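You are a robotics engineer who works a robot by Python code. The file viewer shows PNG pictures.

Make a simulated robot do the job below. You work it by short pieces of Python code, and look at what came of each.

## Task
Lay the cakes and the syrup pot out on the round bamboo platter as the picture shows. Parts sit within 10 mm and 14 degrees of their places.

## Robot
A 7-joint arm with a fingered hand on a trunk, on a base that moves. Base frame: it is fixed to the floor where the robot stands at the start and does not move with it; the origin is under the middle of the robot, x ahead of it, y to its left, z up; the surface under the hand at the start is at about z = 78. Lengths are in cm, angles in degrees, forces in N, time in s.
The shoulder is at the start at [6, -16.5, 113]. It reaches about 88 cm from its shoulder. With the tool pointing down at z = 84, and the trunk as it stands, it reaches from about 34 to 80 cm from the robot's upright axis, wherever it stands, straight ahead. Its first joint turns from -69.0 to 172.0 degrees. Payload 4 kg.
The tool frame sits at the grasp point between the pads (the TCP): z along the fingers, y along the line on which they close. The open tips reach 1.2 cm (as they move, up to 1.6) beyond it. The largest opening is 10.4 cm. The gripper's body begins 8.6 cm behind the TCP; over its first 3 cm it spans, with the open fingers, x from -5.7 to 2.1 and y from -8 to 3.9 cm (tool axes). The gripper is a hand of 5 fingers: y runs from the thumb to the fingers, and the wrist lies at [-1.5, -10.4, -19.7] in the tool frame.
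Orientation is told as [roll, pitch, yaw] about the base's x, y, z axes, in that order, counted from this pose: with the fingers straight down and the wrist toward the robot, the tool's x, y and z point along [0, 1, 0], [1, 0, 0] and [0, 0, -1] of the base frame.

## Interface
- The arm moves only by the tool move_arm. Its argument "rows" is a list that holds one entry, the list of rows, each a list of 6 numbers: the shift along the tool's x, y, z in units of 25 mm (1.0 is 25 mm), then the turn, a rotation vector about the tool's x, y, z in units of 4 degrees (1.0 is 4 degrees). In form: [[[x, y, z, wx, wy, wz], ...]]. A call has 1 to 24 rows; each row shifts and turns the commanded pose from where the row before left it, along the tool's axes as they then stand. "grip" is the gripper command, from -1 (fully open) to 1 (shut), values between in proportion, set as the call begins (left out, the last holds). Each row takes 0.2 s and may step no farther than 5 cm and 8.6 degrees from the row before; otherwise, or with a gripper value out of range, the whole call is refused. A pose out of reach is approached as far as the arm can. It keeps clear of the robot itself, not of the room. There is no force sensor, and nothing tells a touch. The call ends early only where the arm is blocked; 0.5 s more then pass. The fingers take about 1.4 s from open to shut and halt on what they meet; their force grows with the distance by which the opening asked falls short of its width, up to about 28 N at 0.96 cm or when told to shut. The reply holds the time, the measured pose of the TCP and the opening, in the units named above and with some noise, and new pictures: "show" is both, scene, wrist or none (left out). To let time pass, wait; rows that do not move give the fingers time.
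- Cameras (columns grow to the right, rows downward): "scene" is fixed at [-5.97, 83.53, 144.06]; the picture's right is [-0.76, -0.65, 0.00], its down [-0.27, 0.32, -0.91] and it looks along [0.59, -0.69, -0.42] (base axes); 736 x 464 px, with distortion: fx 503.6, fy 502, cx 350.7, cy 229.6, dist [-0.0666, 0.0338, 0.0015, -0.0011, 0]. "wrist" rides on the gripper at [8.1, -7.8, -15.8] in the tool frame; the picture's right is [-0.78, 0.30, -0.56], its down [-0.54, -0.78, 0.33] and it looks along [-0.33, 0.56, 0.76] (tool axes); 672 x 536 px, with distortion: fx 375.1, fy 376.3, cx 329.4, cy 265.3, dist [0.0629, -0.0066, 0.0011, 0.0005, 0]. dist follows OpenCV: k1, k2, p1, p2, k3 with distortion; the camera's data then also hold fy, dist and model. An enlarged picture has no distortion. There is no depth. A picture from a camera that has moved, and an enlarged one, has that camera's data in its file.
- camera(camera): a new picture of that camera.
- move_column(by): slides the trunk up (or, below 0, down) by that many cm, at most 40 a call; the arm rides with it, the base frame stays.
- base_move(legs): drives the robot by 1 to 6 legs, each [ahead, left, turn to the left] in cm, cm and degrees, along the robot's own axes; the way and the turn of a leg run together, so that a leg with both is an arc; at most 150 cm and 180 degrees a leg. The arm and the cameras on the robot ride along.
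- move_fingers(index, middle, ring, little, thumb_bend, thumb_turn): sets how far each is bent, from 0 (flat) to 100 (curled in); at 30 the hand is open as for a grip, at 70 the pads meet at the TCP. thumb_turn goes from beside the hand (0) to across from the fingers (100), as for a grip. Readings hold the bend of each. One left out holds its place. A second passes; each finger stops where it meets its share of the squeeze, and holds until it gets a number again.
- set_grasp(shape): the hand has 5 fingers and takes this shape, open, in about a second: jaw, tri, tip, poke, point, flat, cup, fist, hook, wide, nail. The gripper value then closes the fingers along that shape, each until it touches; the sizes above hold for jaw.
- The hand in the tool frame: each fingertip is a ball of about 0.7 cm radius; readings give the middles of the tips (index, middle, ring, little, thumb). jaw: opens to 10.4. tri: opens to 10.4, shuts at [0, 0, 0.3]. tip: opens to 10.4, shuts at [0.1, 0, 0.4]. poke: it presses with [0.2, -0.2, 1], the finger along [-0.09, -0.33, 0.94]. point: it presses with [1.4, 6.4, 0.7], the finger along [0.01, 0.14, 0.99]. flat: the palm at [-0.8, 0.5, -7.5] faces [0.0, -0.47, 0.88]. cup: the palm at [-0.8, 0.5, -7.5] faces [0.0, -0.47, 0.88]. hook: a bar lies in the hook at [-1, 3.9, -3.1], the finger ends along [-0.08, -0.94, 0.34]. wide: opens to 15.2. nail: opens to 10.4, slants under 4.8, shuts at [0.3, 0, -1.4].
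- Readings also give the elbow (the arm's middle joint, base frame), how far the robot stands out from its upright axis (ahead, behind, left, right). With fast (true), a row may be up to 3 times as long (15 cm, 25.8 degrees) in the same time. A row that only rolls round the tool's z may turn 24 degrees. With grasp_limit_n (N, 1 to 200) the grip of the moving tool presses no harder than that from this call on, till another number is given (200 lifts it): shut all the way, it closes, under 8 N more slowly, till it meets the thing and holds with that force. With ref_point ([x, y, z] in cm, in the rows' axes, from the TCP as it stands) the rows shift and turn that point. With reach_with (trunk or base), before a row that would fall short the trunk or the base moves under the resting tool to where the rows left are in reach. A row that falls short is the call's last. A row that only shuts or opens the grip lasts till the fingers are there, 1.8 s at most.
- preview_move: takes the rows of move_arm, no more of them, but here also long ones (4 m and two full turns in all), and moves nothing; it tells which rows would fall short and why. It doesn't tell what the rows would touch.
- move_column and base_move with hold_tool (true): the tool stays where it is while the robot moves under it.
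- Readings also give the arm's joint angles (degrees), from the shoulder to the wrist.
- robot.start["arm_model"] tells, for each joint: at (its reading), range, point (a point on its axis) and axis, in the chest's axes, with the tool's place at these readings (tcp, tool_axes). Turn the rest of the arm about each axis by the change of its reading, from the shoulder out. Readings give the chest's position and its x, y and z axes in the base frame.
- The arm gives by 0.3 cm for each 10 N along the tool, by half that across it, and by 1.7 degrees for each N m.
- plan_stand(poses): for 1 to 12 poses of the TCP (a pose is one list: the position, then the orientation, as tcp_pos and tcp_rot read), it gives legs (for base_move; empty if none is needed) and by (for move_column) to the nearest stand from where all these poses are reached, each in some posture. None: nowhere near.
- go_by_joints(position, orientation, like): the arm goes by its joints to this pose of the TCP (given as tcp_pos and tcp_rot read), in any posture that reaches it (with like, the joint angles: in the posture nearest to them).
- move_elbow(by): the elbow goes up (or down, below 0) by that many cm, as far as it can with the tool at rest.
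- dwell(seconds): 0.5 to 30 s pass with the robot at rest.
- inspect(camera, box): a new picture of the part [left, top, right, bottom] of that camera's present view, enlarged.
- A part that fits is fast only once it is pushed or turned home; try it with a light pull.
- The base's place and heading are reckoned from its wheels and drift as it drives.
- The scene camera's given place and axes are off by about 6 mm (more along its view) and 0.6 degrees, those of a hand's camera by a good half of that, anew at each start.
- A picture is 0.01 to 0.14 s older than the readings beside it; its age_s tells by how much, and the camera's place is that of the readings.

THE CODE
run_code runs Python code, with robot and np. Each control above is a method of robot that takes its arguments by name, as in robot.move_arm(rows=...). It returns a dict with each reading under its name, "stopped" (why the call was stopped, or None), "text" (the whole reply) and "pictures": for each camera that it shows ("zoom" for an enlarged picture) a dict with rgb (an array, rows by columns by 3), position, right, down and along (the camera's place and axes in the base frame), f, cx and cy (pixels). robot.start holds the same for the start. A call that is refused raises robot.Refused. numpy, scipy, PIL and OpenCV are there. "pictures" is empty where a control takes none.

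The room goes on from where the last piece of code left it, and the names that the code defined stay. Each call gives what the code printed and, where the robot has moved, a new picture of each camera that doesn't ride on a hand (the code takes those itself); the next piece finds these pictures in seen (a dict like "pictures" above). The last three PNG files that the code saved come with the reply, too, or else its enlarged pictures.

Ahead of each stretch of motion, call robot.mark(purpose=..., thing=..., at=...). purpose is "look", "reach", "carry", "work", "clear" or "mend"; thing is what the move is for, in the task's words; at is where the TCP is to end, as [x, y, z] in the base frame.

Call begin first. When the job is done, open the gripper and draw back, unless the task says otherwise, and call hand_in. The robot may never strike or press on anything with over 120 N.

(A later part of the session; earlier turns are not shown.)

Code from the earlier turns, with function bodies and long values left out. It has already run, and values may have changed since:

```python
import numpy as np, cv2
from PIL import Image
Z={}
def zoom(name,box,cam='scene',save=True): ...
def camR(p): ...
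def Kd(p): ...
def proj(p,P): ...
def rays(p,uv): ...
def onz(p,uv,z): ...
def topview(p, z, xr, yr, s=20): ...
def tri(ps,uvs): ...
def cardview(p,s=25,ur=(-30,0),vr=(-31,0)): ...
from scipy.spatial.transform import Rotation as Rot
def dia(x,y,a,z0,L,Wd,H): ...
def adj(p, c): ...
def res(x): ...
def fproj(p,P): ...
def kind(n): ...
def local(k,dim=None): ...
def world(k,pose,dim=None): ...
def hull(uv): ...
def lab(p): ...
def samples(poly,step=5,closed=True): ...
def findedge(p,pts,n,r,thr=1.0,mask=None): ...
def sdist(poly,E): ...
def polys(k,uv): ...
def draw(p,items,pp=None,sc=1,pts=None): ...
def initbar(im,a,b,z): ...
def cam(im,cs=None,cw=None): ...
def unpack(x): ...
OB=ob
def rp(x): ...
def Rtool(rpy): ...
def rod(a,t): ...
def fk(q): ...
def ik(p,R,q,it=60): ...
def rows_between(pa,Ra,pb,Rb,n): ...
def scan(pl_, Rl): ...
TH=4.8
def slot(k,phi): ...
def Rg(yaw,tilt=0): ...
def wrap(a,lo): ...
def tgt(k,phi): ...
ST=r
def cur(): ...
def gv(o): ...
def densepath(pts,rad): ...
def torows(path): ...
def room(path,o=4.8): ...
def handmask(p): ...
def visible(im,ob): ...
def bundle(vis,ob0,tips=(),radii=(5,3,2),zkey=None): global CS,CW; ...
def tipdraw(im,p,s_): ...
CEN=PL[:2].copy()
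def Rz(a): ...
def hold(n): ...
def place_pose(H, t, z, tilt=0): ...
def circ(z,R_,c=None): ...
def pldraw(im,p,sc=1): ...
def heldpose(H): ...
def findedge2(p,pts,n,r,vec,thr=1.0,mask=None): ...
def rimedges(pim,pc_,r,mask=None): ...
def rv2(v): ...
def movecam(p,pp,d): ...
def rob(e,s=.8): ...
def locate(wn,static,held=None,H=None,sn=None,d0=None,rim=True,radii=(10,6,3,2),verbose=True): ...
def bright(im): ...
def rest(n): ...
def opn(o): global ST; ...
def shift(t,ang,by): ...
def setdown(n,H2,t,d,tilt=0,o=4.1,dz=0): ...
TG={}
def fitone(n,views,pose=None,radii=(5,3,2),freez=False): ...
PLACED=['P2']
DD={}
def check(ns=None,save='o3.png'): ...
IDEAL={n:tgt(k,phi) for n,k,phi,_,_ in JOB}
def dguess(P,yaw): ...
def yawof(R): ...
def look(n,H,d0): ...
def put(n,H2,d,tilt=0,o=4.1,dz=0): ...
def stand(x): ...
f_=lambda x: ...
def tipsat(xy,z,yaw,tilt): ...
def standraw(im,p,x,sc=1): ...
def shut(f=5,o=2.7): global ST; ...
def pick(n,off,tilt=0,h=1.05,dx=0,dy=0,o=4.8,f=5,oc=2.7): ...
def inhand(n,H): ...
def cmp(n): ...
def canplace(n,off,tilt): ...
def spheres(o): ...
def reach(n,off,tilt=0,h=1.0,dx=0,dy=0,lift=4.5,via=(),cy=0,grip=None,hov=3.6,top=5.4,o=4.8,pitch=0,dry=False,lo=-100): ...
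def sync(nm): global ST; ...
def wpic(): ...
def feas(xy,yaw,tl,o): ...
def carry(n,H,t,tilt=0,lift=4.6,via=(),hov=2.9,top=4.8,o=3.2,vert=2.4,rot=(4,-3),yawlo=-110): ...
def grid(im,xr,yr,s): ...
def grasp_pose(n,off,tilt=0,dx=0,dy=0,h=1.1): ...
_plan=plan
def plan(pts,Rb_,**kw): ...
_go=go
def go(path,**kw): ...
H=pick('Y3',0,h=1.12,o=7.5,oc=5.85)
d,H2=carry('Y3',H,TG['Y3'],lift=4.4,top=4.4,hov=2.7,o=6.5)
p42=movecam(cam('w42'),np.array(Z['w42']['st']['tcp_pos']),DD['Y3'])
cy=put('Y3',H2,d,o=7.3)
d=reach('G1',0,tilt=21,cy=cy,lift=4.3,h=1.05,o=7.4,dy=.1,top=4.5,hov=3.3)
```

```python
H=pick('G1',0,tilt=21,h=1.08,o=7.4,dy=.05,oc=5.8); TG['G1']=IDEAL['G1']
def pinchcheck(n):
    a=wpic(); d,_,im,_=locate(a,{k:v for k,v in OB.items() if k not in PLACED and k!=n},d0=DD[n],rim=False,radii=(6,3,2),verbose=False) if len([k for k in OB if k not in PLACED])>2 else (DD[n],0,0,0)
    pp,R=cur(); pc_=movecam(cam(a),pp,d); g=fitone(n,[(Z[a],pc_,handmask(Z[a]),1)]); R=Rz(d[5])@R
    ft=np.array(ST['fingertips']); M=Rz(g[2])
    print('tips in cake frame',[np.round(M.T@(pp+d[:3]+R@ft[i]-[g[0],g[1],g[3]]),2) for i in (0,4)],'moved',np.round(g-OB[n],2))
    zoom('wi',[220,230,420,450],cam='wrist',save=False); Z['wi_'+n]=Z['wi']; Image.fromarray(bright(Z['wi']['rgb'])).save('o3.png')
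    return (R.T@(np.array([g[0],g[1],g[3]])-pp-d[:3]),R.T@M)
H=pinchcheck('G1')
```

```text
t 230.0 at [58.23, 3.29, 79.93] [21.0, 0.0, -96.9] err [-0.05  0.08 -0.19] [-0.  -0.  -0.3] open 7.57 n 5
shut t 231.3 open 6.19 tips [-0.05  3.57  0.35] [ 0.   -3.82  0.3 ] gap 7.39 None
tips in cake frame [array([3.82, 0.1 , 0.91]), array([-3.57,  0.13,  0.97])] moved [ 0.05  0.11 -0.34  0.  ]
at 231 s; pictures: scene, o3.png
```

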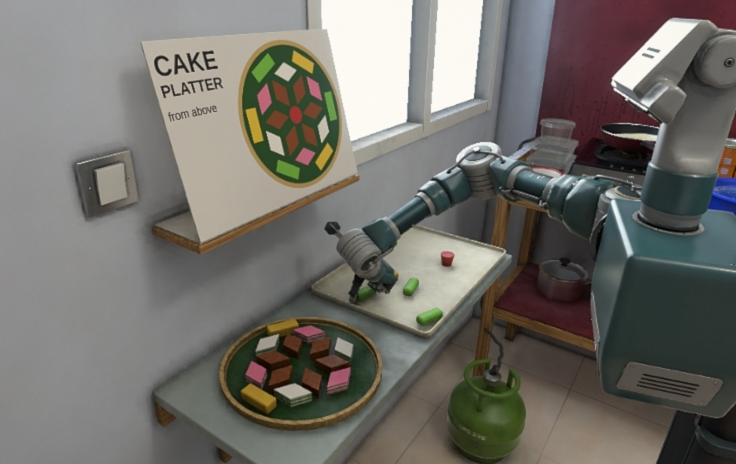

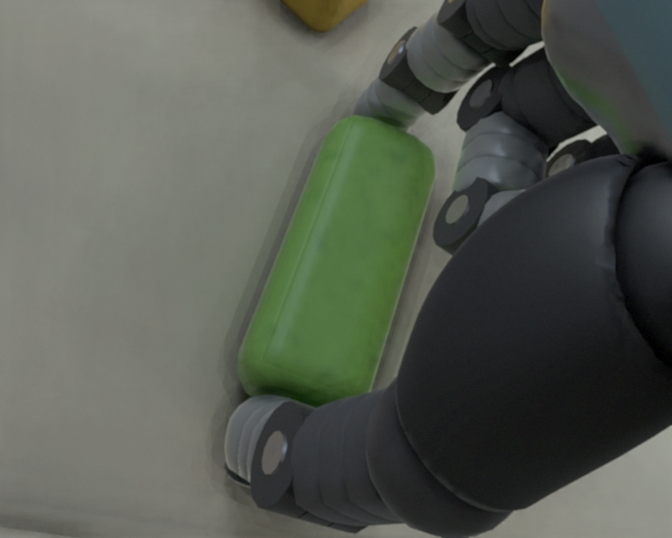

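```python
d,H2=carry('G1',H,TG['G1'],tilt=21,lift=4.0,top=3.8,hov=2.7,o=6.5); print(H2[0],ST['fingertips'])
```

```text
room (np.float64(4.4), np.float64(3.5))
t 234.4 at [61.14, 38.33, 82.91] [21.0, -0.1, -55.0] err [-0.37  0.01  0.11] [-0.1 -0.1  0.2] open 5.83 n 13
joints [87.8, 1.3, -110.0, 56.1, -121.1, 85.6, -35.4]
w46 hand d [-0.37 -0.43 -0.06 -0.14 -0.12 -0.18] sd [0.02 0.03 0.04] in hand [0.03 0.12 0.15 2.33 4.12 0.49] sd [0.02 0.07 0.06]
[-0.36699498 -0.1714281   1.33765563] [[-0.01, 3.53, 0.41], [-0.92, -0.42, -4.82], [-2.49, -0.77, -5.61], [-3.6, -0.81, -6.29], [0.03, -3.8, 0.23]]
at 234 s; pictures: scene, o1.png, o2.png
```

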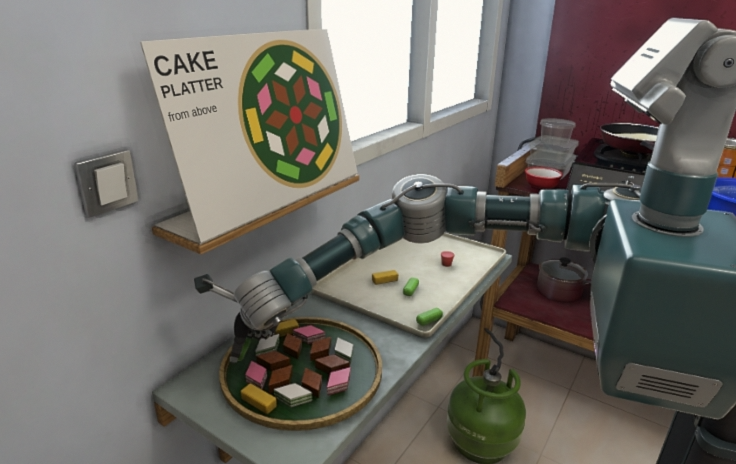

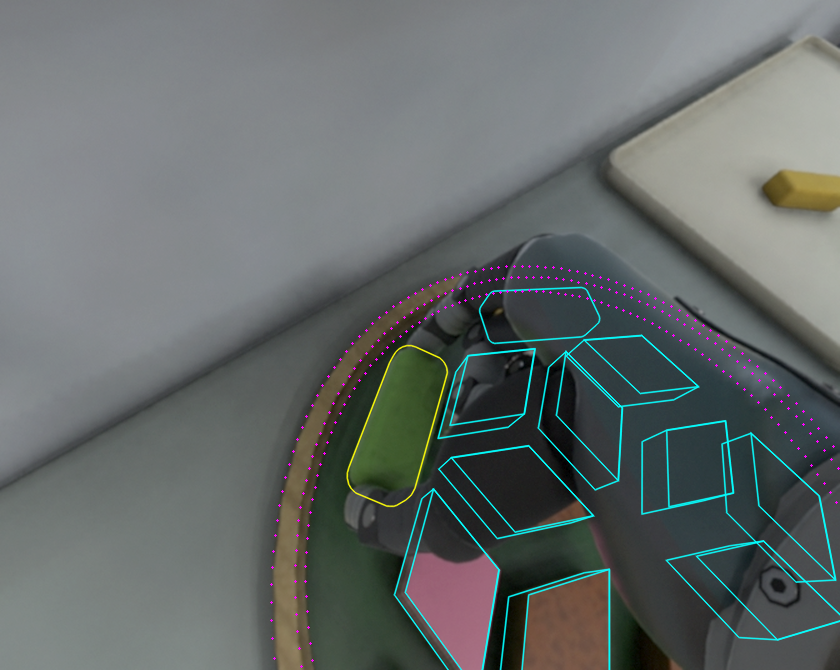

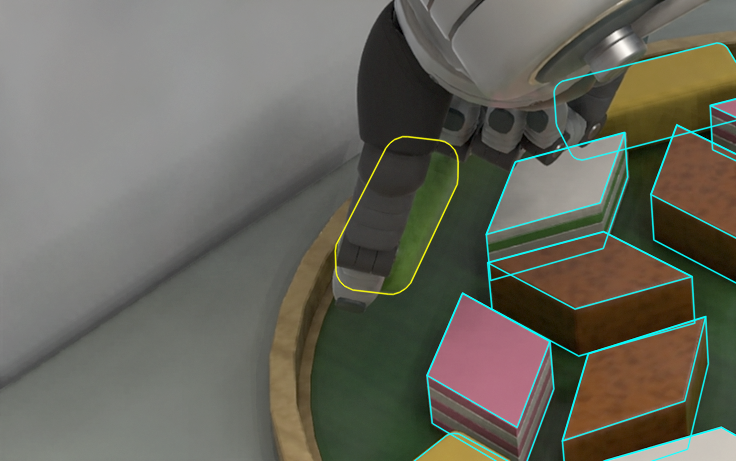

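```python
cy=put('G1',H2,d,tilt=21,o=7.2,dz=.03)
print(canplace('Y2',0,21))
d=reach('Y2',0,tilt=21,cy=cy,lift=3.8,h=1.1,o=7.4,top=4.6,hov=3.3); print(ST['joint angles'],ST['elbow']); check(['Y1','Y3','G1','W2','P3','B6'])
```

```text
t 235.8 at [61.5, 38.23, 80.43] [20.9, -0.1, -55.6] err [-0.03 -0.04  0.21] [-0.1  0.  -0.1] open 5.81 n 5
bottom z 0.24 off [-0.03 -0.05]
open t 237.1 open 7.25 tips [-0.04  4.25  0.33] [-0.05 -4.36  0.35] [61.5, 38.23, 80.44] None
every row is in reach
room (np.float64(3.9), np.float64(1.1))
Traceback (most recent call last):
  File "code74", line 4, in <module>
    d=reach('Y2',0,tilt=21,cy=cy,lift=3.8,h=1.1,o=7.4,top=4.6,hov=3.3); print(ST['joint angles'],ST['elbow']); check(['Y1','Y3','G1','W2','P3','B6'])
  File "code52", line 10, in reach
    assert rm[0]>.5 and rm[1]>1.2; assert pv.startswith('every'),pv
           ^^^^^^^^^^^^^^^^^^^^^^
AssertionError
at 237 s; pictures: scene
```

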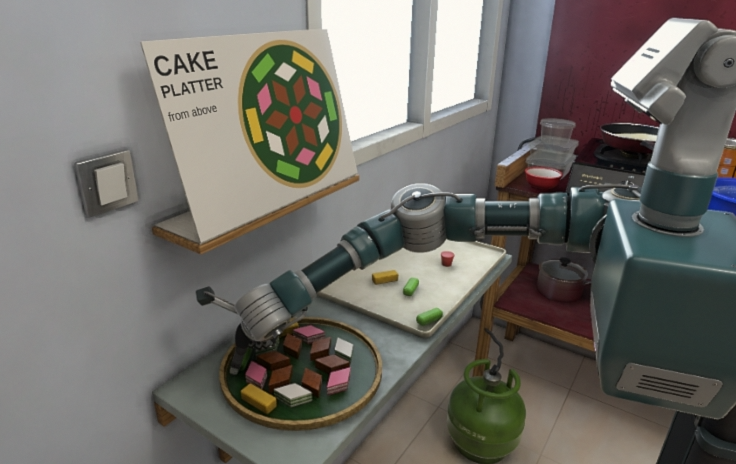

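```python
print(canplace('Y2',0,25))
d=reach('Y2',0,tilt=25,cy=cy,lift=3.9,h=1.1,o=7.4,top=4.3,hov=3.3,via=[np.array([55.5,12,84.4])]); print(ST['joint angles'],ST['elbow']); check(['Y1','Y3','G1','W2','P3','B6'])
```

```text
every row is in reach
room (np.float64(4.2), np.float64(2.5))
t 241.4 at [58.84, -5.78, 82.95] [25.3, 0.4, -121.0] err [-0.05  0.14 -0.57] [ 0.2 -0.5  0.1] open 7.26 n 18
w47 hand d [-0.19  0.1  -0.03  0.07 -0.03 -0.28] sd [0.03 0.04 0.1 ] 
Y2 refit [ 0.    0.01 -0.07  0.  ]
[89.3, 50.8, -109.8, 85.4, -112.5, 106.5, 5.5] [36.5, -14.95, 111.41]
Y1 from ideal [-0.02  0.06  0.06] |0.06|
Y3 from ideal [-0.22 -0.12  1.06] |0.26|
G1 from ideal [ 0.08 -0.17 -0.6 ] |0.19|
W2 from ideal [-0.04  0.15  0.56] |0.16|
P3 from ideal [-0.07  0.05 -0.07] |0.08|
B6 from ideal [-0.06  0.02  0.17] |0.06|
at 241 s; pictures: scene, o1.png, o3.png
```

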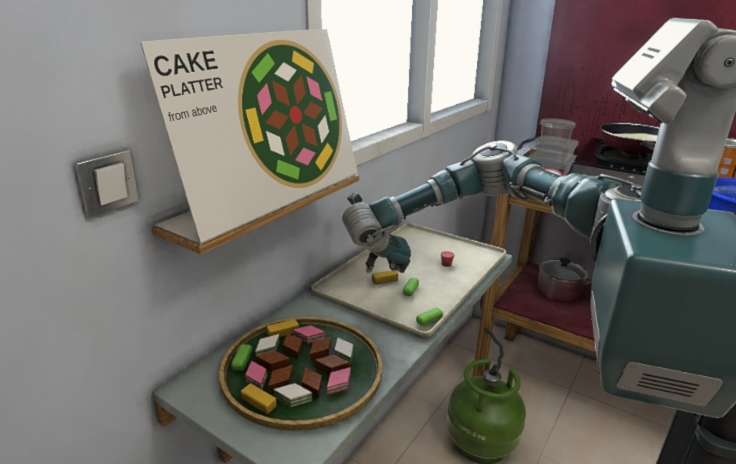

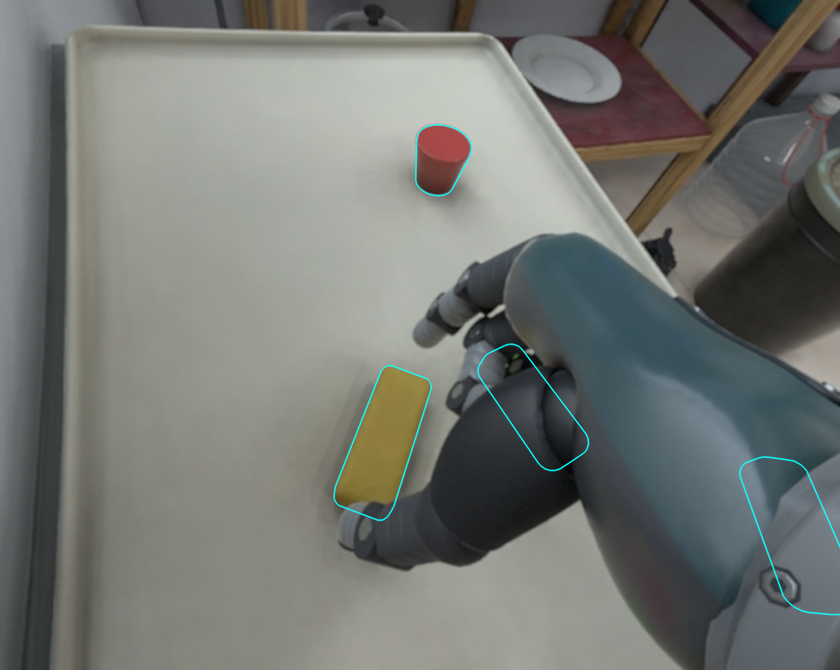

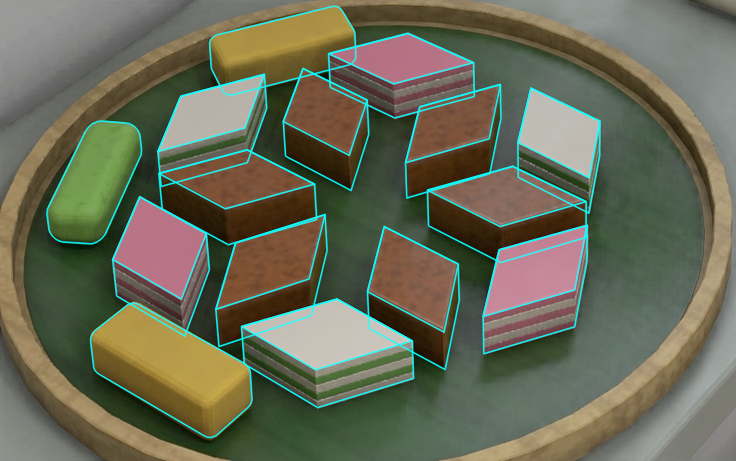

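```python
print(ST['tcp_pos'])
H=pick('Y2',0,tilt=25,h=1.15,o=7.6,oc=5.75); TG['Y2']=IDEAL['Y2']
H=pinchcheck('Y2')
d,H2=carry('Y2',H,TG['Y2'],tilt=25,lift=4.0,top=4.2,hov=2.7,o=6.5); print(H2[0],ST['fingertips'])
```

```text
[58.851, -5.899, 83.043]
t 242.5 at [59.1, -6.05, 80.31] [25.1, 0.0, -121.0] err [ 0.01 -0.05  0.02] [-0.1 -0.1 -0.1] open 7.65 n 4
shut t 243.6 open 6.25 tips [-0.02  3.55  0.41] [-0.03 -4.06  0.32] gap 7.61 None
tips in cake frame [array([3.33, 0.1 , 1.48]), array([-4.28,  0.03,  1.54])] moved [-0.01  0.12 -0.29  0.  ]
room (np.float64(5.2), np.float64(2.8))
t 247.1 at [41.37, 25.04, 83.55] [24.8, 0.0, -55.0] err [0.02 0.18 0.16] [-0.1  0.2  0. ] open 6.2 n 15
joints [88.0, 23.3, -110.0, 119.6, -127.1, 109.0, 1.8]
w49 hand d [-0.18 -0.49 -0.13 -0.25 -0.02 -0.06] sd [0.01 0.01 0.02] in hand [ 0.04 -0.23 -0.09 -0.23  0.71 -0.4 ] sd [0.02 0.06 0.05]
[-0.67742257 -0.01105273  1.61994378] [[-0.02, 3.55, 0.41], [-0.97, -0.3, -5.7], [-2.51, -0.58, -6.37], [-3.71, -0.61, -6.87], [-0.03, -4.06, 0.32]]
at 247 s; pictures: scene, o3.png, o1.png, o2.png
```

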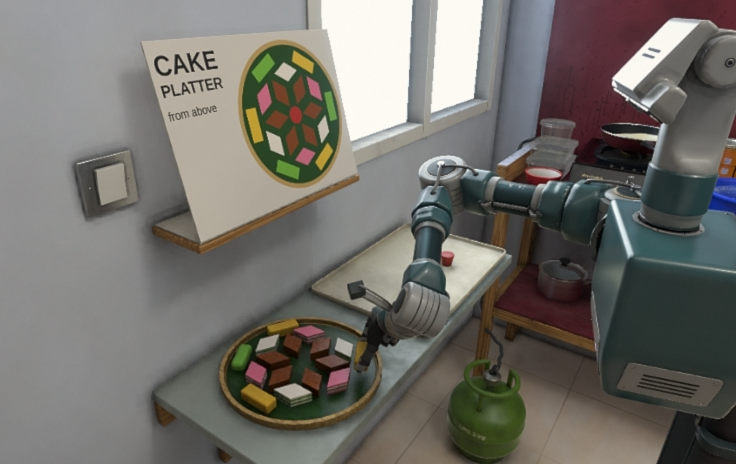

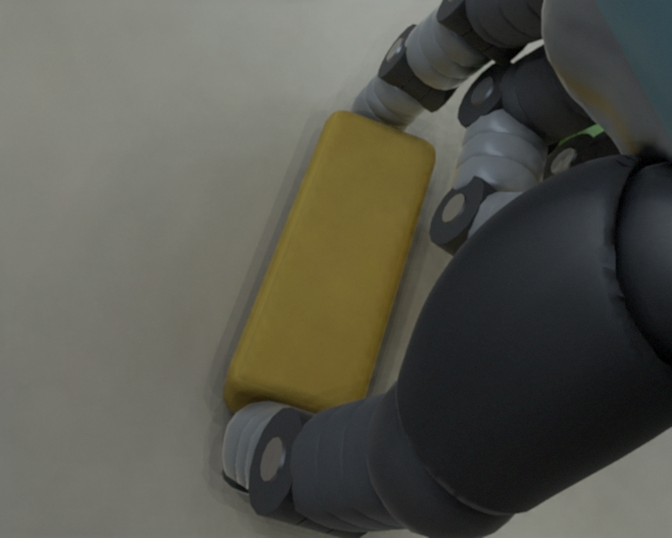

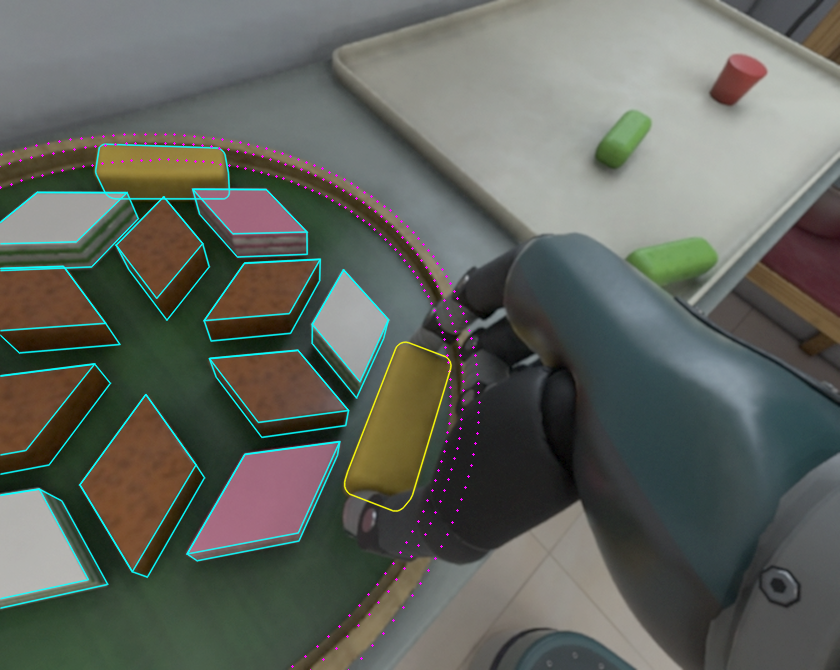

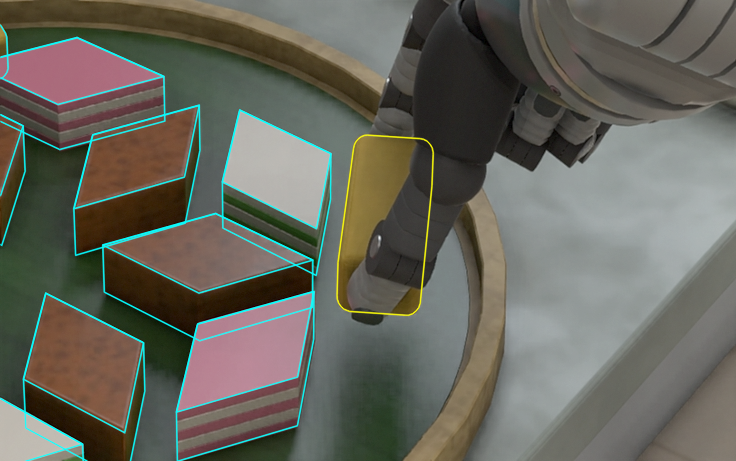

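```python
cy=put('Y2',H2,d,tilt=25,o=7.3,dz=0)
P,R=grasp_pose('G3',0,10,.1,0,1.05); pp,R0_=cur()
s_=robot.preview_move(rows=[rows_between(pp,R0_,pp+[0,0,4],R0_,2)+rows_between(pp+[0,0,4],R0_,P+[0,0,4],R,10)+rows_between(P+[0,0,4],R,P+[-.3,.3,-.2],R,3)])['text'].split('\n')[0]; print(s_); assert s_.startswith('every')
d=reach('G3',0,tilt=10,cy=cy,lift=3.9,h=1.05,o=7.4,dx=.1,top=4.4,hov=3.0); print(ST['joint angles'],ST['elbow'],ST['tcp_pos'])
```

```text
t 248.5 at [41.25, 24.46, 80.54] [25.2, 0.3, -55.0] err [-0.22 -0.25 -0.09] [0.4 0.  0.2] open 6.18 n 5
bottom z -0.09 off [-0.22 -0.24]
open t 250.0 open 7.4 tips [0.01 4.29 0.34] [-0.03 -4.42  0.32] [41.24, 24.5, 80.57] None
every row is in reach
room (np.float64(20.0), np.float64(8.8))
t 253.0 at [40.8, 1.68, 83.17] [9.8, -0.1, -105.9] err [-0.09  0.12 -0.03] [-0.   0.2  0.1] open 7.39 n 13
w50 hand d [-0.32  0.05 -0.09  0.08 -0.07 -0.09] sd [0.03 0.03 0.05] 
G3 refit [-0.    0.   -0.21  0.  ]
[100.4, 51.7, -122.5, 120.3, -95.9, 104.2, 17.8] [36.03, -15.82, 115.79] [40.895, 1.467, 83.25]
at 253 s; pictures: scene, o1.png
```

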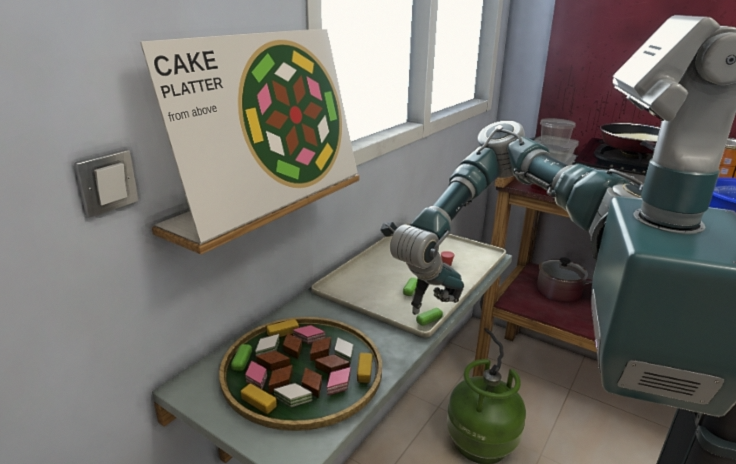

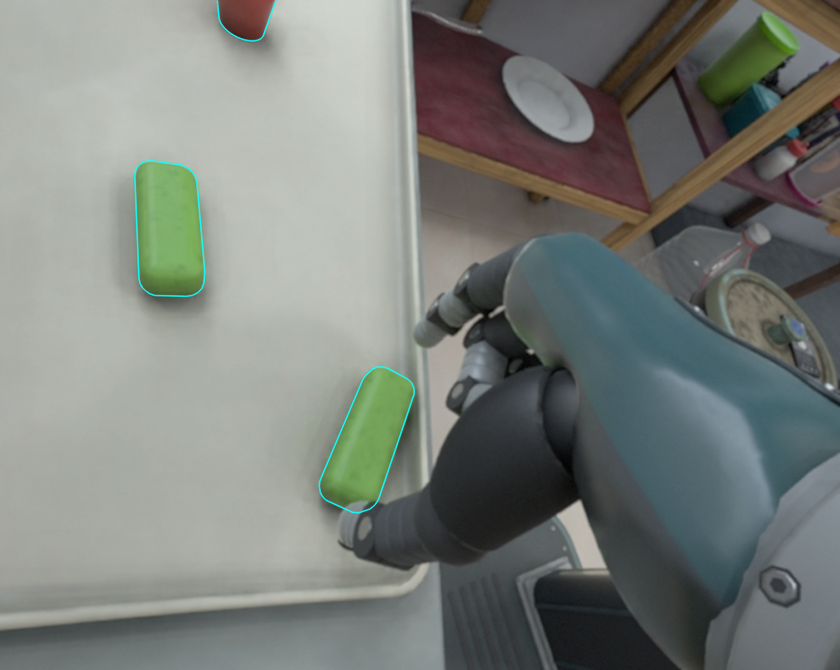

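```python
check(['Y2','P1','W1','B3'],save='o0.png')
H=pick('G3',0,tilt=10,h=1.1,o=7.4,dx=.1,oc=5.5); TG['G3']=IDEAL['G3']=tgt('L',270); IDEAL['G2']=tgt('L',150)
H=pinchcheck('G3')
```

```text
Y2 from ideal [-0.27  0.    0.6 ] |0.27|
P1 from ideal [ 0.08 -0.15 -1.53] |0.17|
W1 from ideal [ 0.12 -0.04 -1.33] |0.13|
B3 from ideal [-0.19 -0.21 -0.08] |0.28|
t 254.3 at [41.13, 1.83, 80.09] [10.5, 0.0, -105.9] err [-0.08  0.31 -0.24] [-0.1 -0.5  0.2] open 7.49 n 5
shut t 255.4 open 6.1 tips [-0.09  3.4   0.4 ] [ 0.03 -4.03  0.3 ] gap 7.43 None
tips in cake frame [array([3.12, 0.02, 1.15]), array([-4.31,  0.13,  1.26])] moved [-0.06 -0.14  0.34  0.  ]
at 255 s; pictures: scene, o0.png, o3.png
```

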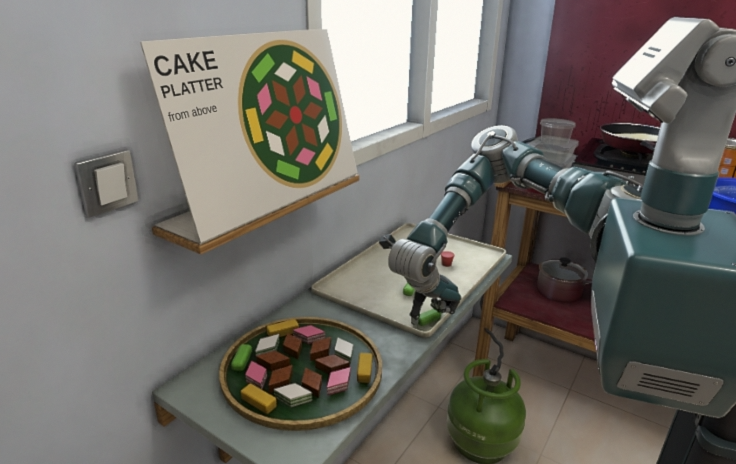

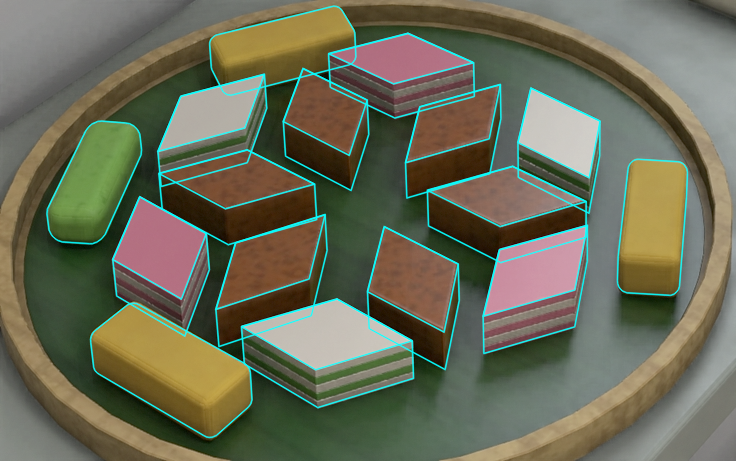

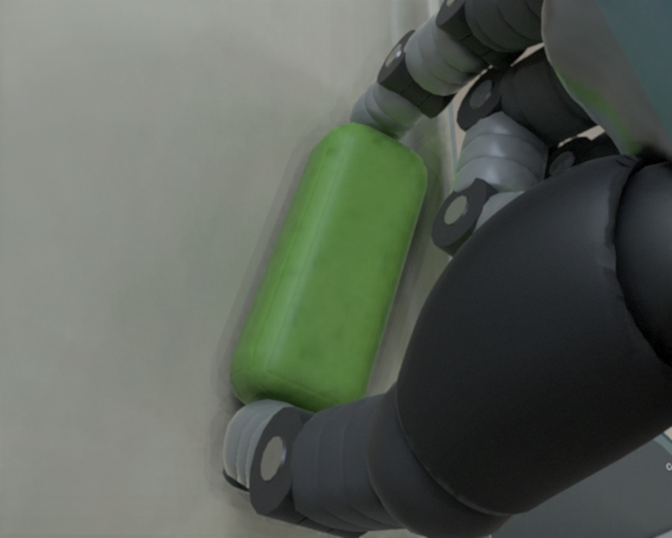

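```python
H[0][1]=-.22; H[0][2]=1.45; H[0][0]=-.2
d,H2=carry('G3',H,TG['G3'],tilt=10,lift=4.0,top=4.0,hov=2.7,o=6.5,rot=(2.5,-1)); print(H2[0],ST['fingertips'])
```

```text
room (np.float64(12.1), np.float64(8.7))
t 259.6 at [52.69, 19.43, 83.02] [10.1, -0.2, 4.2] err [ 0.12 -0.14  0.07] [ 0.1 -0.2 -0.5] open 5.58 n 19
joints [102.0, 48.5, -124.2, 112.9, -136.3, 54.9, -74.6]
w52 hand d [-0.07 -0.34 -0.06 -0.09 -0.04 -0.08] sd [0.01 0.01 0.02] in hand [ 0.01 -0.25  0.01  1.35  0.26  1.1 ] sd [0.02 0.02 0.02]
[-0.18129727 -0.49379752  1.45720409] [[-0.05, 3.37, 0.4], [-0.87, -0.41, -4.99], [-2.47, -0.65, -5.8], [-3.56, -0.82, -6.43], [0.06, -3.7, 0.2]]
at 260 s; pictures: scene, o1.png, o2.png
```

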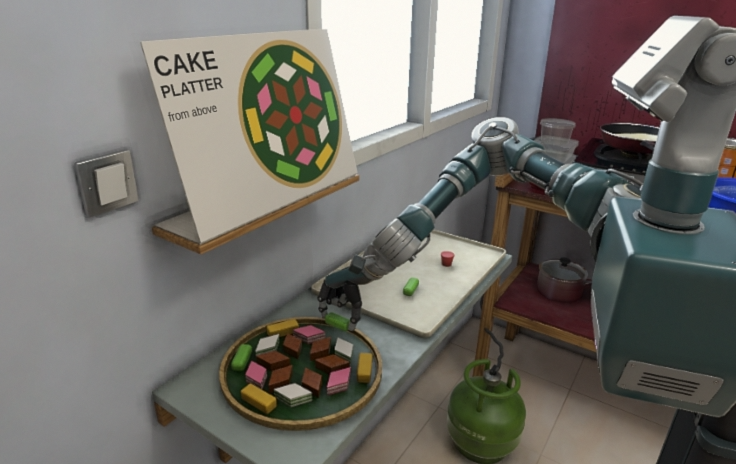

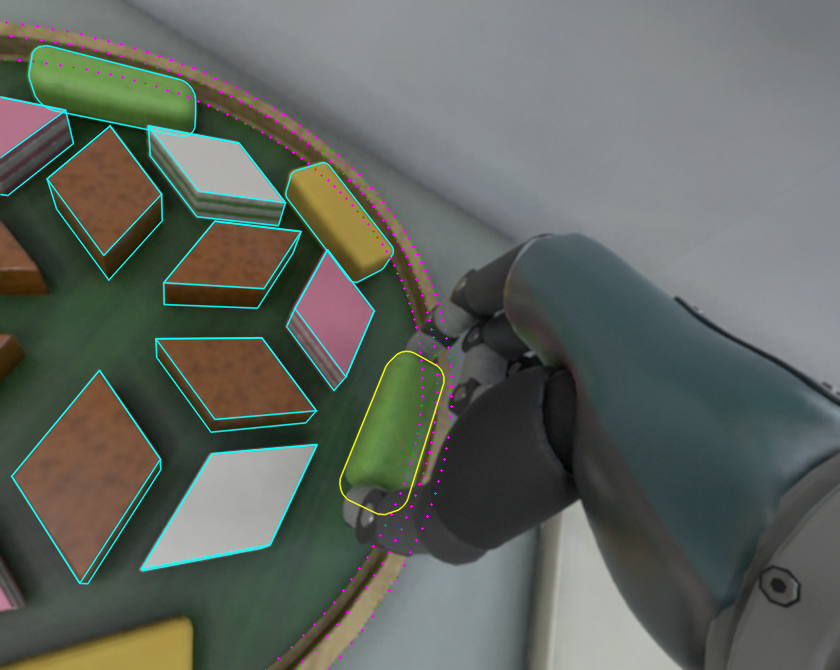

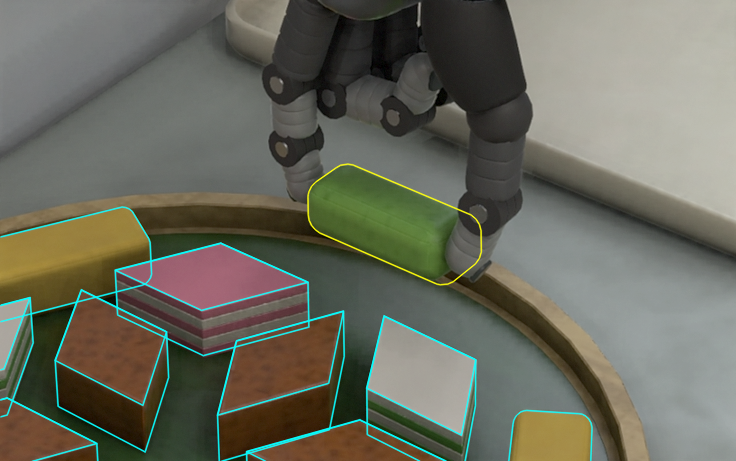

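```python
cy=put('G3',H2,d,tilt=10,o=7.7,dz=0)
print(canplace('G2',0,0)) if False else None
YLO=-100
d=reach('G2',0,tilt=0,cy=cy,lift=3.9,h=1.05,o=7.7,top=4.4,hov=3.0); print(ST['joint angles'],ST['elbow'],ST['tcp_pos'])
zoom('chk2',[300,305,370,350],save=False); OB['G3']=fitone('G3',[(Z['chk2'],cam('chk2'),None,2.5)]); print(OB['G3'][:3]-IDEAL['G3'])
Image.fromarray(bright(draw(Z['chk2'],{'G3':OB['G3']},cam('chk2')))).save('o2.png')
```

```text
t 261.0 at [52.81, 19.41, 80.21] [10.2, 0.2, 5.7] err [-0.04 -0.03 -0.06] [0.2 0.2 0.1] open 5.58 n 5
bottom z -0.06 off [-0.04 -0.02]
open t 262.2 open 7.7 tips [0.04 4.49 0.43] [-0.01 -4.64  0.3 ] [52.83, 19.39, 80.2] None
room (np.float64(11.5), np.float64(5.1))
t 266.3 at [51.34, -6.24, 83.12] [0.1, -0.1, -72.6] err [-0.02  0.19 -0.09] [-0.1 -0.1  0.3] open 7.71 n 18
w53 hand d [-0.25  0.02  0.06 -0.06 -0.   -0.08] sd [0.04 0.04 0.08] 
G2 refit [-0.   -0.   -0.02  0.  ]
[101.7, 64.8, -122.0, 109.1, -117.3, 96.3, -40.2] [31.39, -22.16, 114.9] [51.478, -6.361, 83.233]
[ 2.89195231e-01 -1.13331879e-01 -3.58511007e+02]
at 266 s; pictures: scene, o1.png, o2.png
```

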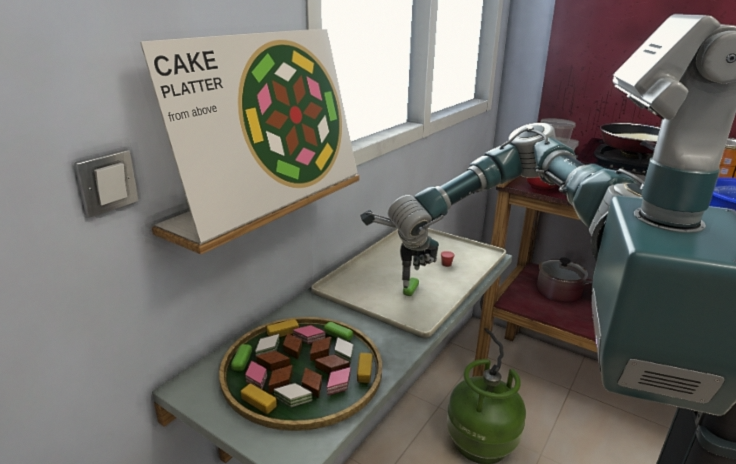

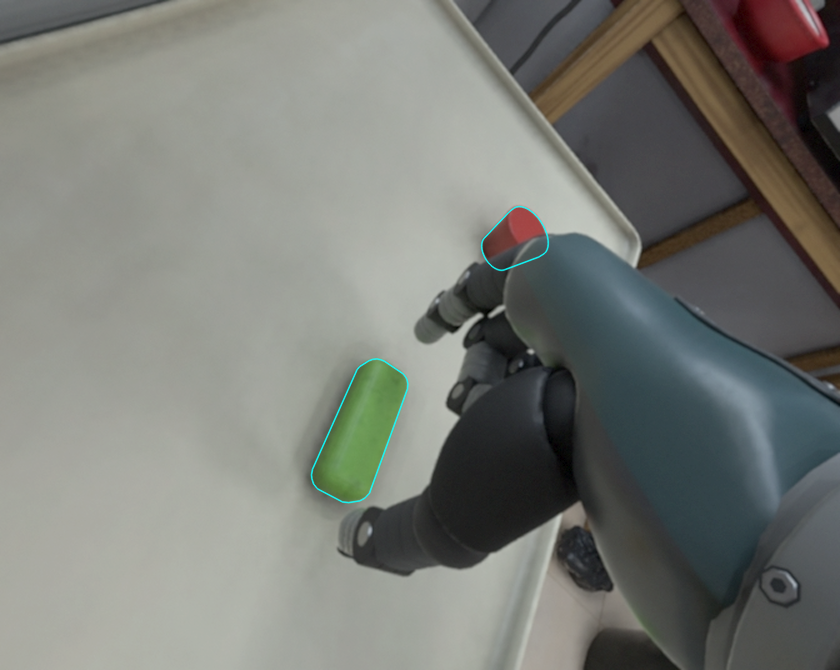

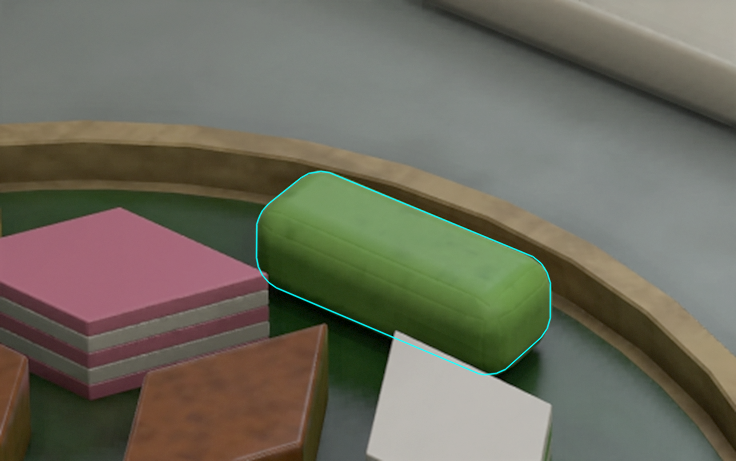

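```python
H=pick('G2',0,h=1.08,o=7.7,oc=5.7,f=4.5); TG['G2']=IDEAL['G2']
pinchcheck('G2')
d,H2=carry('G2',H,TG['G2'],lift=4.4,top=4.4,hov=2.7,o=6.5,rot=(2.5,-1.5)); print(H2[0],ST['fingertips'])
```

```text
t 267.5 at [51.43, -6.31, 80.32] [0.1, -0.1, -73.1] err [-0.18  0.14  0.15] [-0.1 -0.1 -0.2] open 7.71 n 5
shut t 268.6 open 6.15 tips [-0.02  3.7   0.39] [ 0.06 -3.88  0.26] gap 7.58 None
tips in cake frame [array([ 3.72, -0.22,  1.15]), array([-3.86, -0.09,  1.28])] moved [ 0.04  0.2   0.21 -0.  ]
room (np.float64(11.9), np.float64(5.7))
t 274.3 at [40.28, 36.58, 83.02] [-0.3, -0.2, 64.7] err [-0.15 -0.13 -0.03] [ 0.1 -0.4  0.1] open 5.63 n 22
joints [103.1, 25.7, -123.2, 109.3, -125.2, 34.8, -118.3]
w55 hand d [ 0.2  -0.23 -0.04  0.21 -0.34 -0.28] sd [0.02 0.03 0.04] in hand [ 0.08  0.17 -0.11  0.65 -3.47  0.32] sd [0.03 0.03 0.06]
[0.16821854 0.0961091  1.52769415] [[-0.04, 3.57, 0.41], [-0.91, -0.34, -4.93], [-2.51, -0.63, -5.76], [-3.63, -0.83, -6.33], [-0.01, -3.7, 0.33]]
at 274 s; pictures: scene, o3.png, o1.png, o2.png
```

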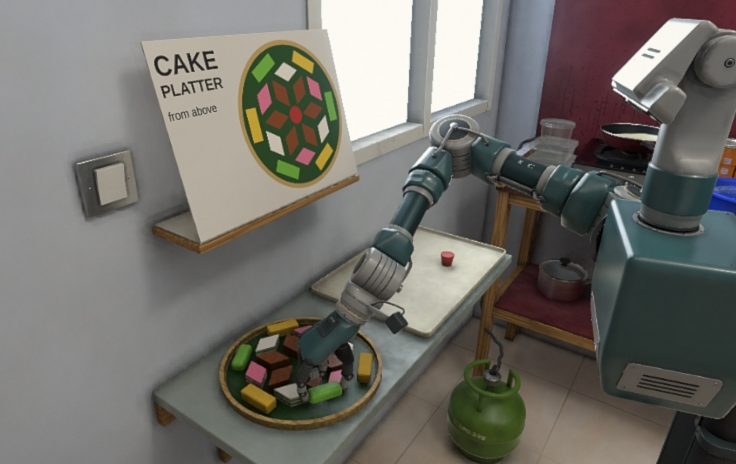

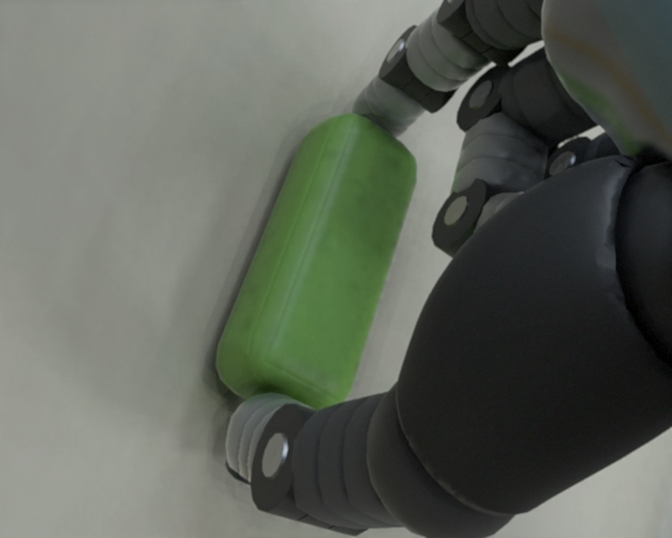

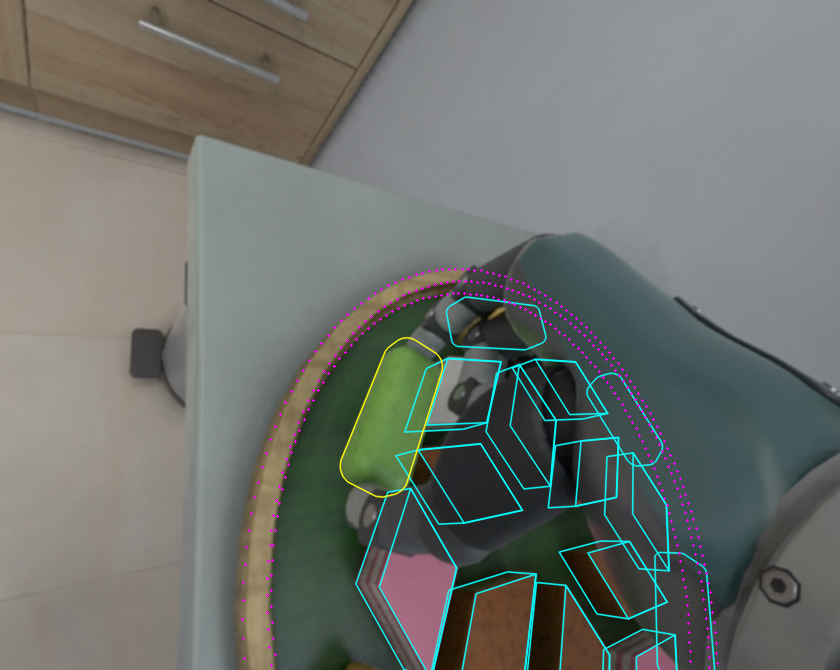

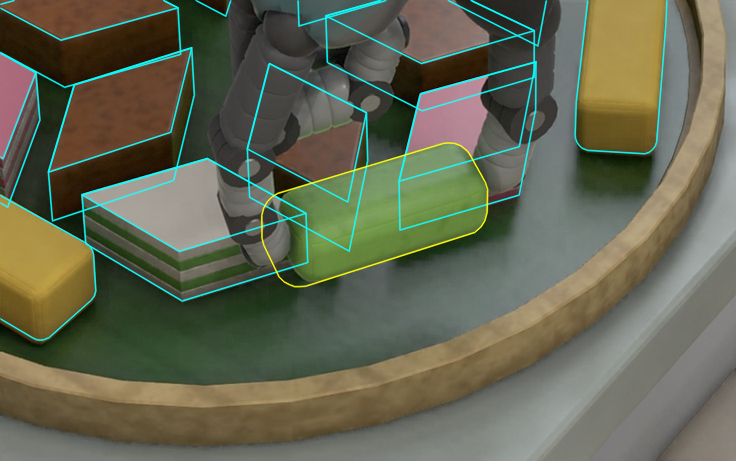

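```python
cy=put('G2',H2,d,o=7.6,dz=0)
OB['R'][2]=-12
d=reach('R',0,cy=cy,lift=4.2,h=2.2,o=7.6,top=5.2,hov=3.4); print(ST['joint angles'],ST['tcp_pos'],OB['R'])
zoom('tR',[430,243,465,273],save=False); Image.fromarray(bright(draw(Z['tR'],{'R':OB['R']},cam('tR')))).save('o2.png')
check(['G2','G3','W3','B1','P1'])
```

```text
t 275.5 at [40.53, 36.5, 80.3] [0.1, 0.2, 64.8] err [ 0.28  0.12 -0.01] [-0.1  0.2 -0.4] open 5.64 n 5
bottom z -0.01 off [0.28 0.12]
open t 276.9 open 7.33 tips [-0.06  4.49  0.34] [-0.08 -4.55  0.3 ] [40.53, 36.5, 80.33] None
room (np.float64(16.6), np.float64(14.4))
t 281.7 at [51.6, -23.64, 84.91] [-0.1, -0.2, -11.6] err [0.03 0.23 0.15] [-0.1 -0.2  0.4] open 7.33 n 19
w56 hand d [ 0.07 -0.05  0.08 -0.03 -0.01  0.  ] sd [0.05 0.08 0.13] 
R refit [-0.01  0.    2.09 -0.  ]
[108.2, 106.8, -116.5, 107.5, -123.0, 53.7, -135.9] [51.519, -23.671, 84.907] [ 51.56510917 -23.86962887  -9.91178681  78.75522722]
G2 from ideal [ 0.09 -0.15  0.34] |0.18|
G3 from ideal [ 0.33 -0.16  1.36] |0.36|
W3 from ideal [ 0.04 -0.19 -0.46] |0.19|
B1 from ideal [-0.27  0.29  0.54] |0.39|
P1 from ideal [ 0.09 -0.16 -1.69] |0.18|
at 282 s; pictures: scene, o1.png, o2.png, o3.png
```

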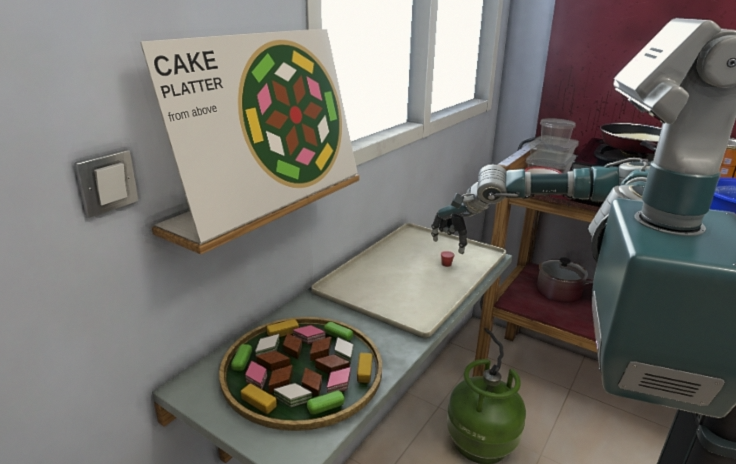

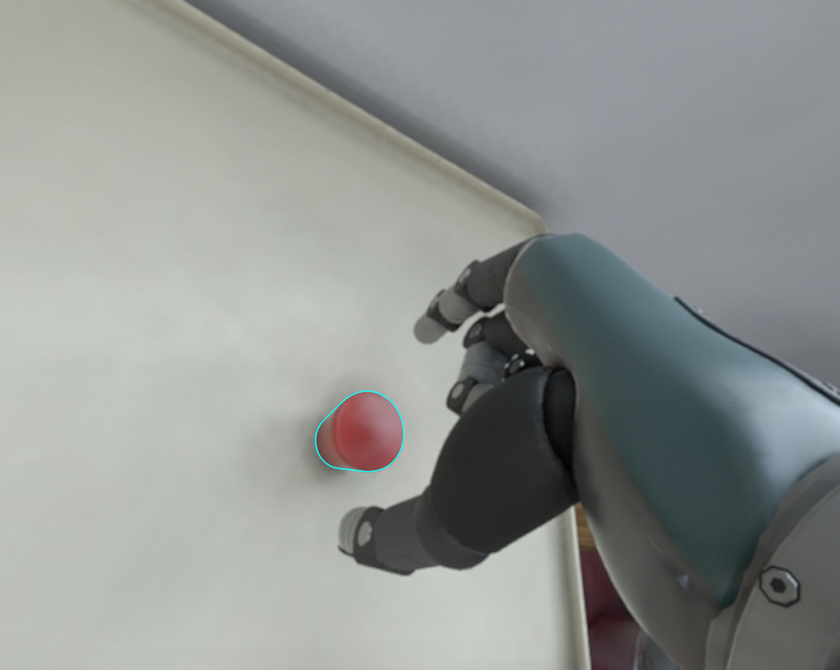

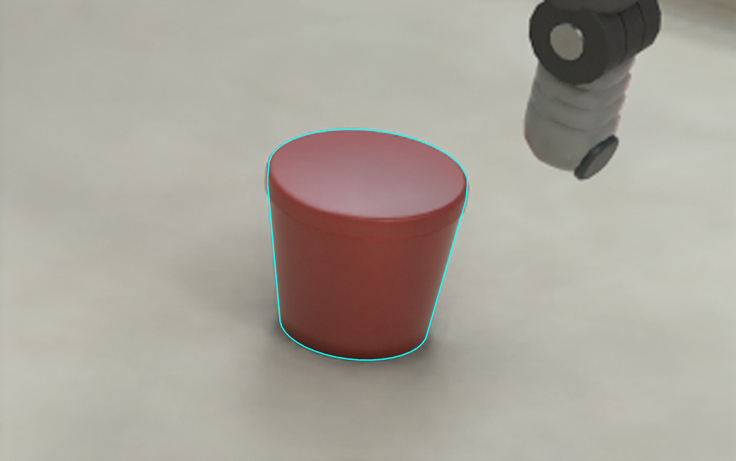

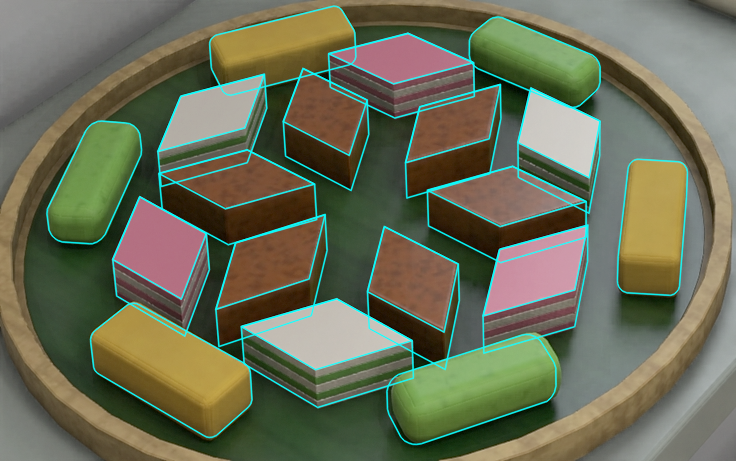

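```python
OB['R'][2]=-12
H=pick('R',0,h=2.1,o=5.0,oc=2.6,f=5); TG['R']=np.r_[CEN,TH]
a=wpic(); pp,R=cur(); pc_=movecam(cam(a),pp,DD['R']); g=fitone('R',[(Z[a],pc_,handmask(Z[a]),1)])
print('pot in tool frame',np.round(R.T@(np.array([g[0],g[1],g[3]])-pp-DD['R'][:3]),2),H[0])
zoom('wi',[230,260,400,420],cam='wrist',save=False); Image.fromarray(bright(Z['wi']['rgb'])).save('o1.png')
zoom('tR',[425,235,470,273],save=False); Image.fromarray(bright(draw(Z['tR'],{'R':OB['R']},cam('tR')))).save('o2.png')
```

```text
t 283.1 at [51.42, -23.93, 81.03] [0.0, -0.1, -12.1] err [-0.07 -0.11 -0.15] [-0.  -0.1 -0.1] open 4.89 n 5
shut t 284.4 open 3.03 tips [0.06 2.21 0.39] [ 0.01 -2.3   0.36] gap 4.51 None
pot in tool frame [ 0.12 -0.06  2.49] [ 0.12166644 -0.015       2.40279794]
at 284 s; pictures: scene, o1.png, o2.png
```

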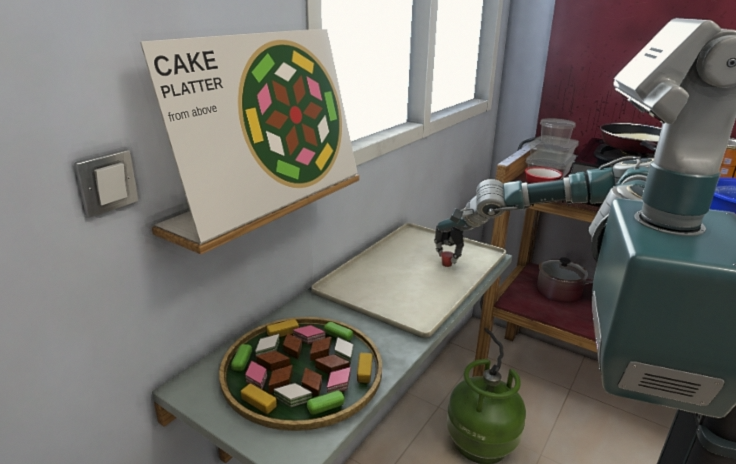

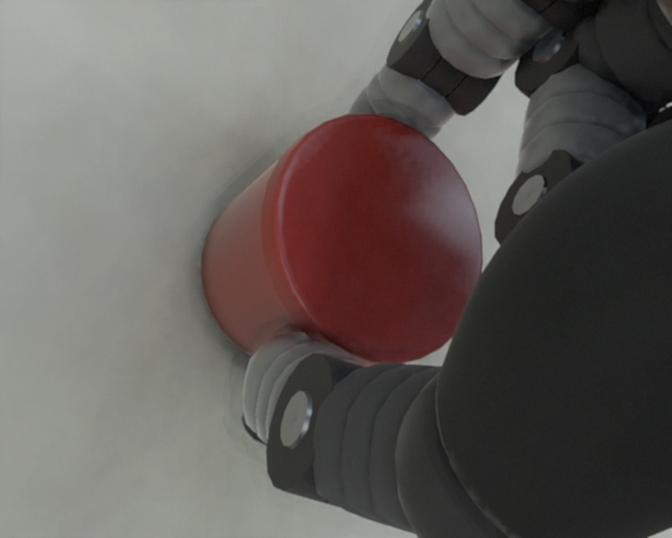

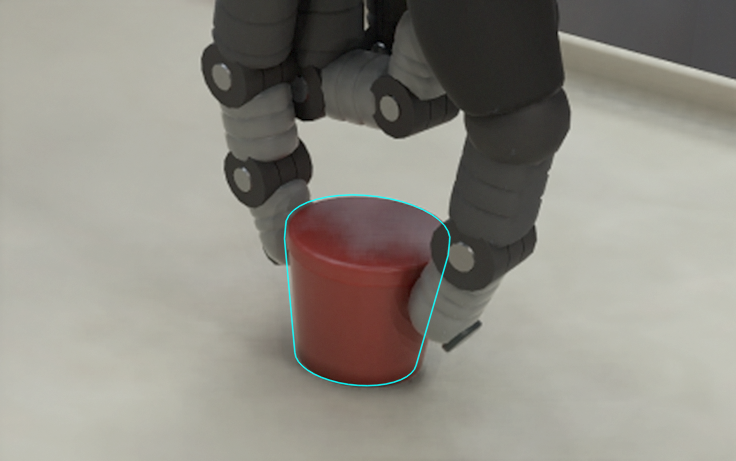

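```python
d,H2=carry('R',H,TG['R'],lift=4.2,top=4.2,hov=2.4,o=3.3); print(H2,ST['fingertips'])
```

```text
room (np.float64(13.1), np.float64(10.8))
t 288.5 at [51.5, 31.46, 83.59] [0.0, 0.1, 4.6] err [ 0.18 -0.07 -0.01] [-0.   0.1 -0.1] open 2.97 n 18
joints [95.5, 25.3, -112.9, 98.7, -127.2, 72.0, -78.8]
w58 hand d [-0.03 -0.53 -0.12  0.04 -0.39  0.12] sd [0.01 0.01 0.01] in hand [ 0.05 -0.08 -0.02  0.33 -0.56  1.14] sd [0.02 0.02 0.03]
(array([ 0.15951393, -0.09773525,  2.38006261]), array([[-0.01824944,  0.99978628,  0.00971381],
       [ 0.99980651,  0.01817674,  0.00751986],
       [ 0.00734169,  0.00984917, -0.99992454]])) [[0.06, 2.21, 0.39], [-0.95, -0.33, -5.64], [-2.5, -0.5, -6.37], [-3.69, -0.63, -7.01], [0.01, -2.3, 0.36]]
at 289 s; pictures: scene, o1.png, o2.png
```

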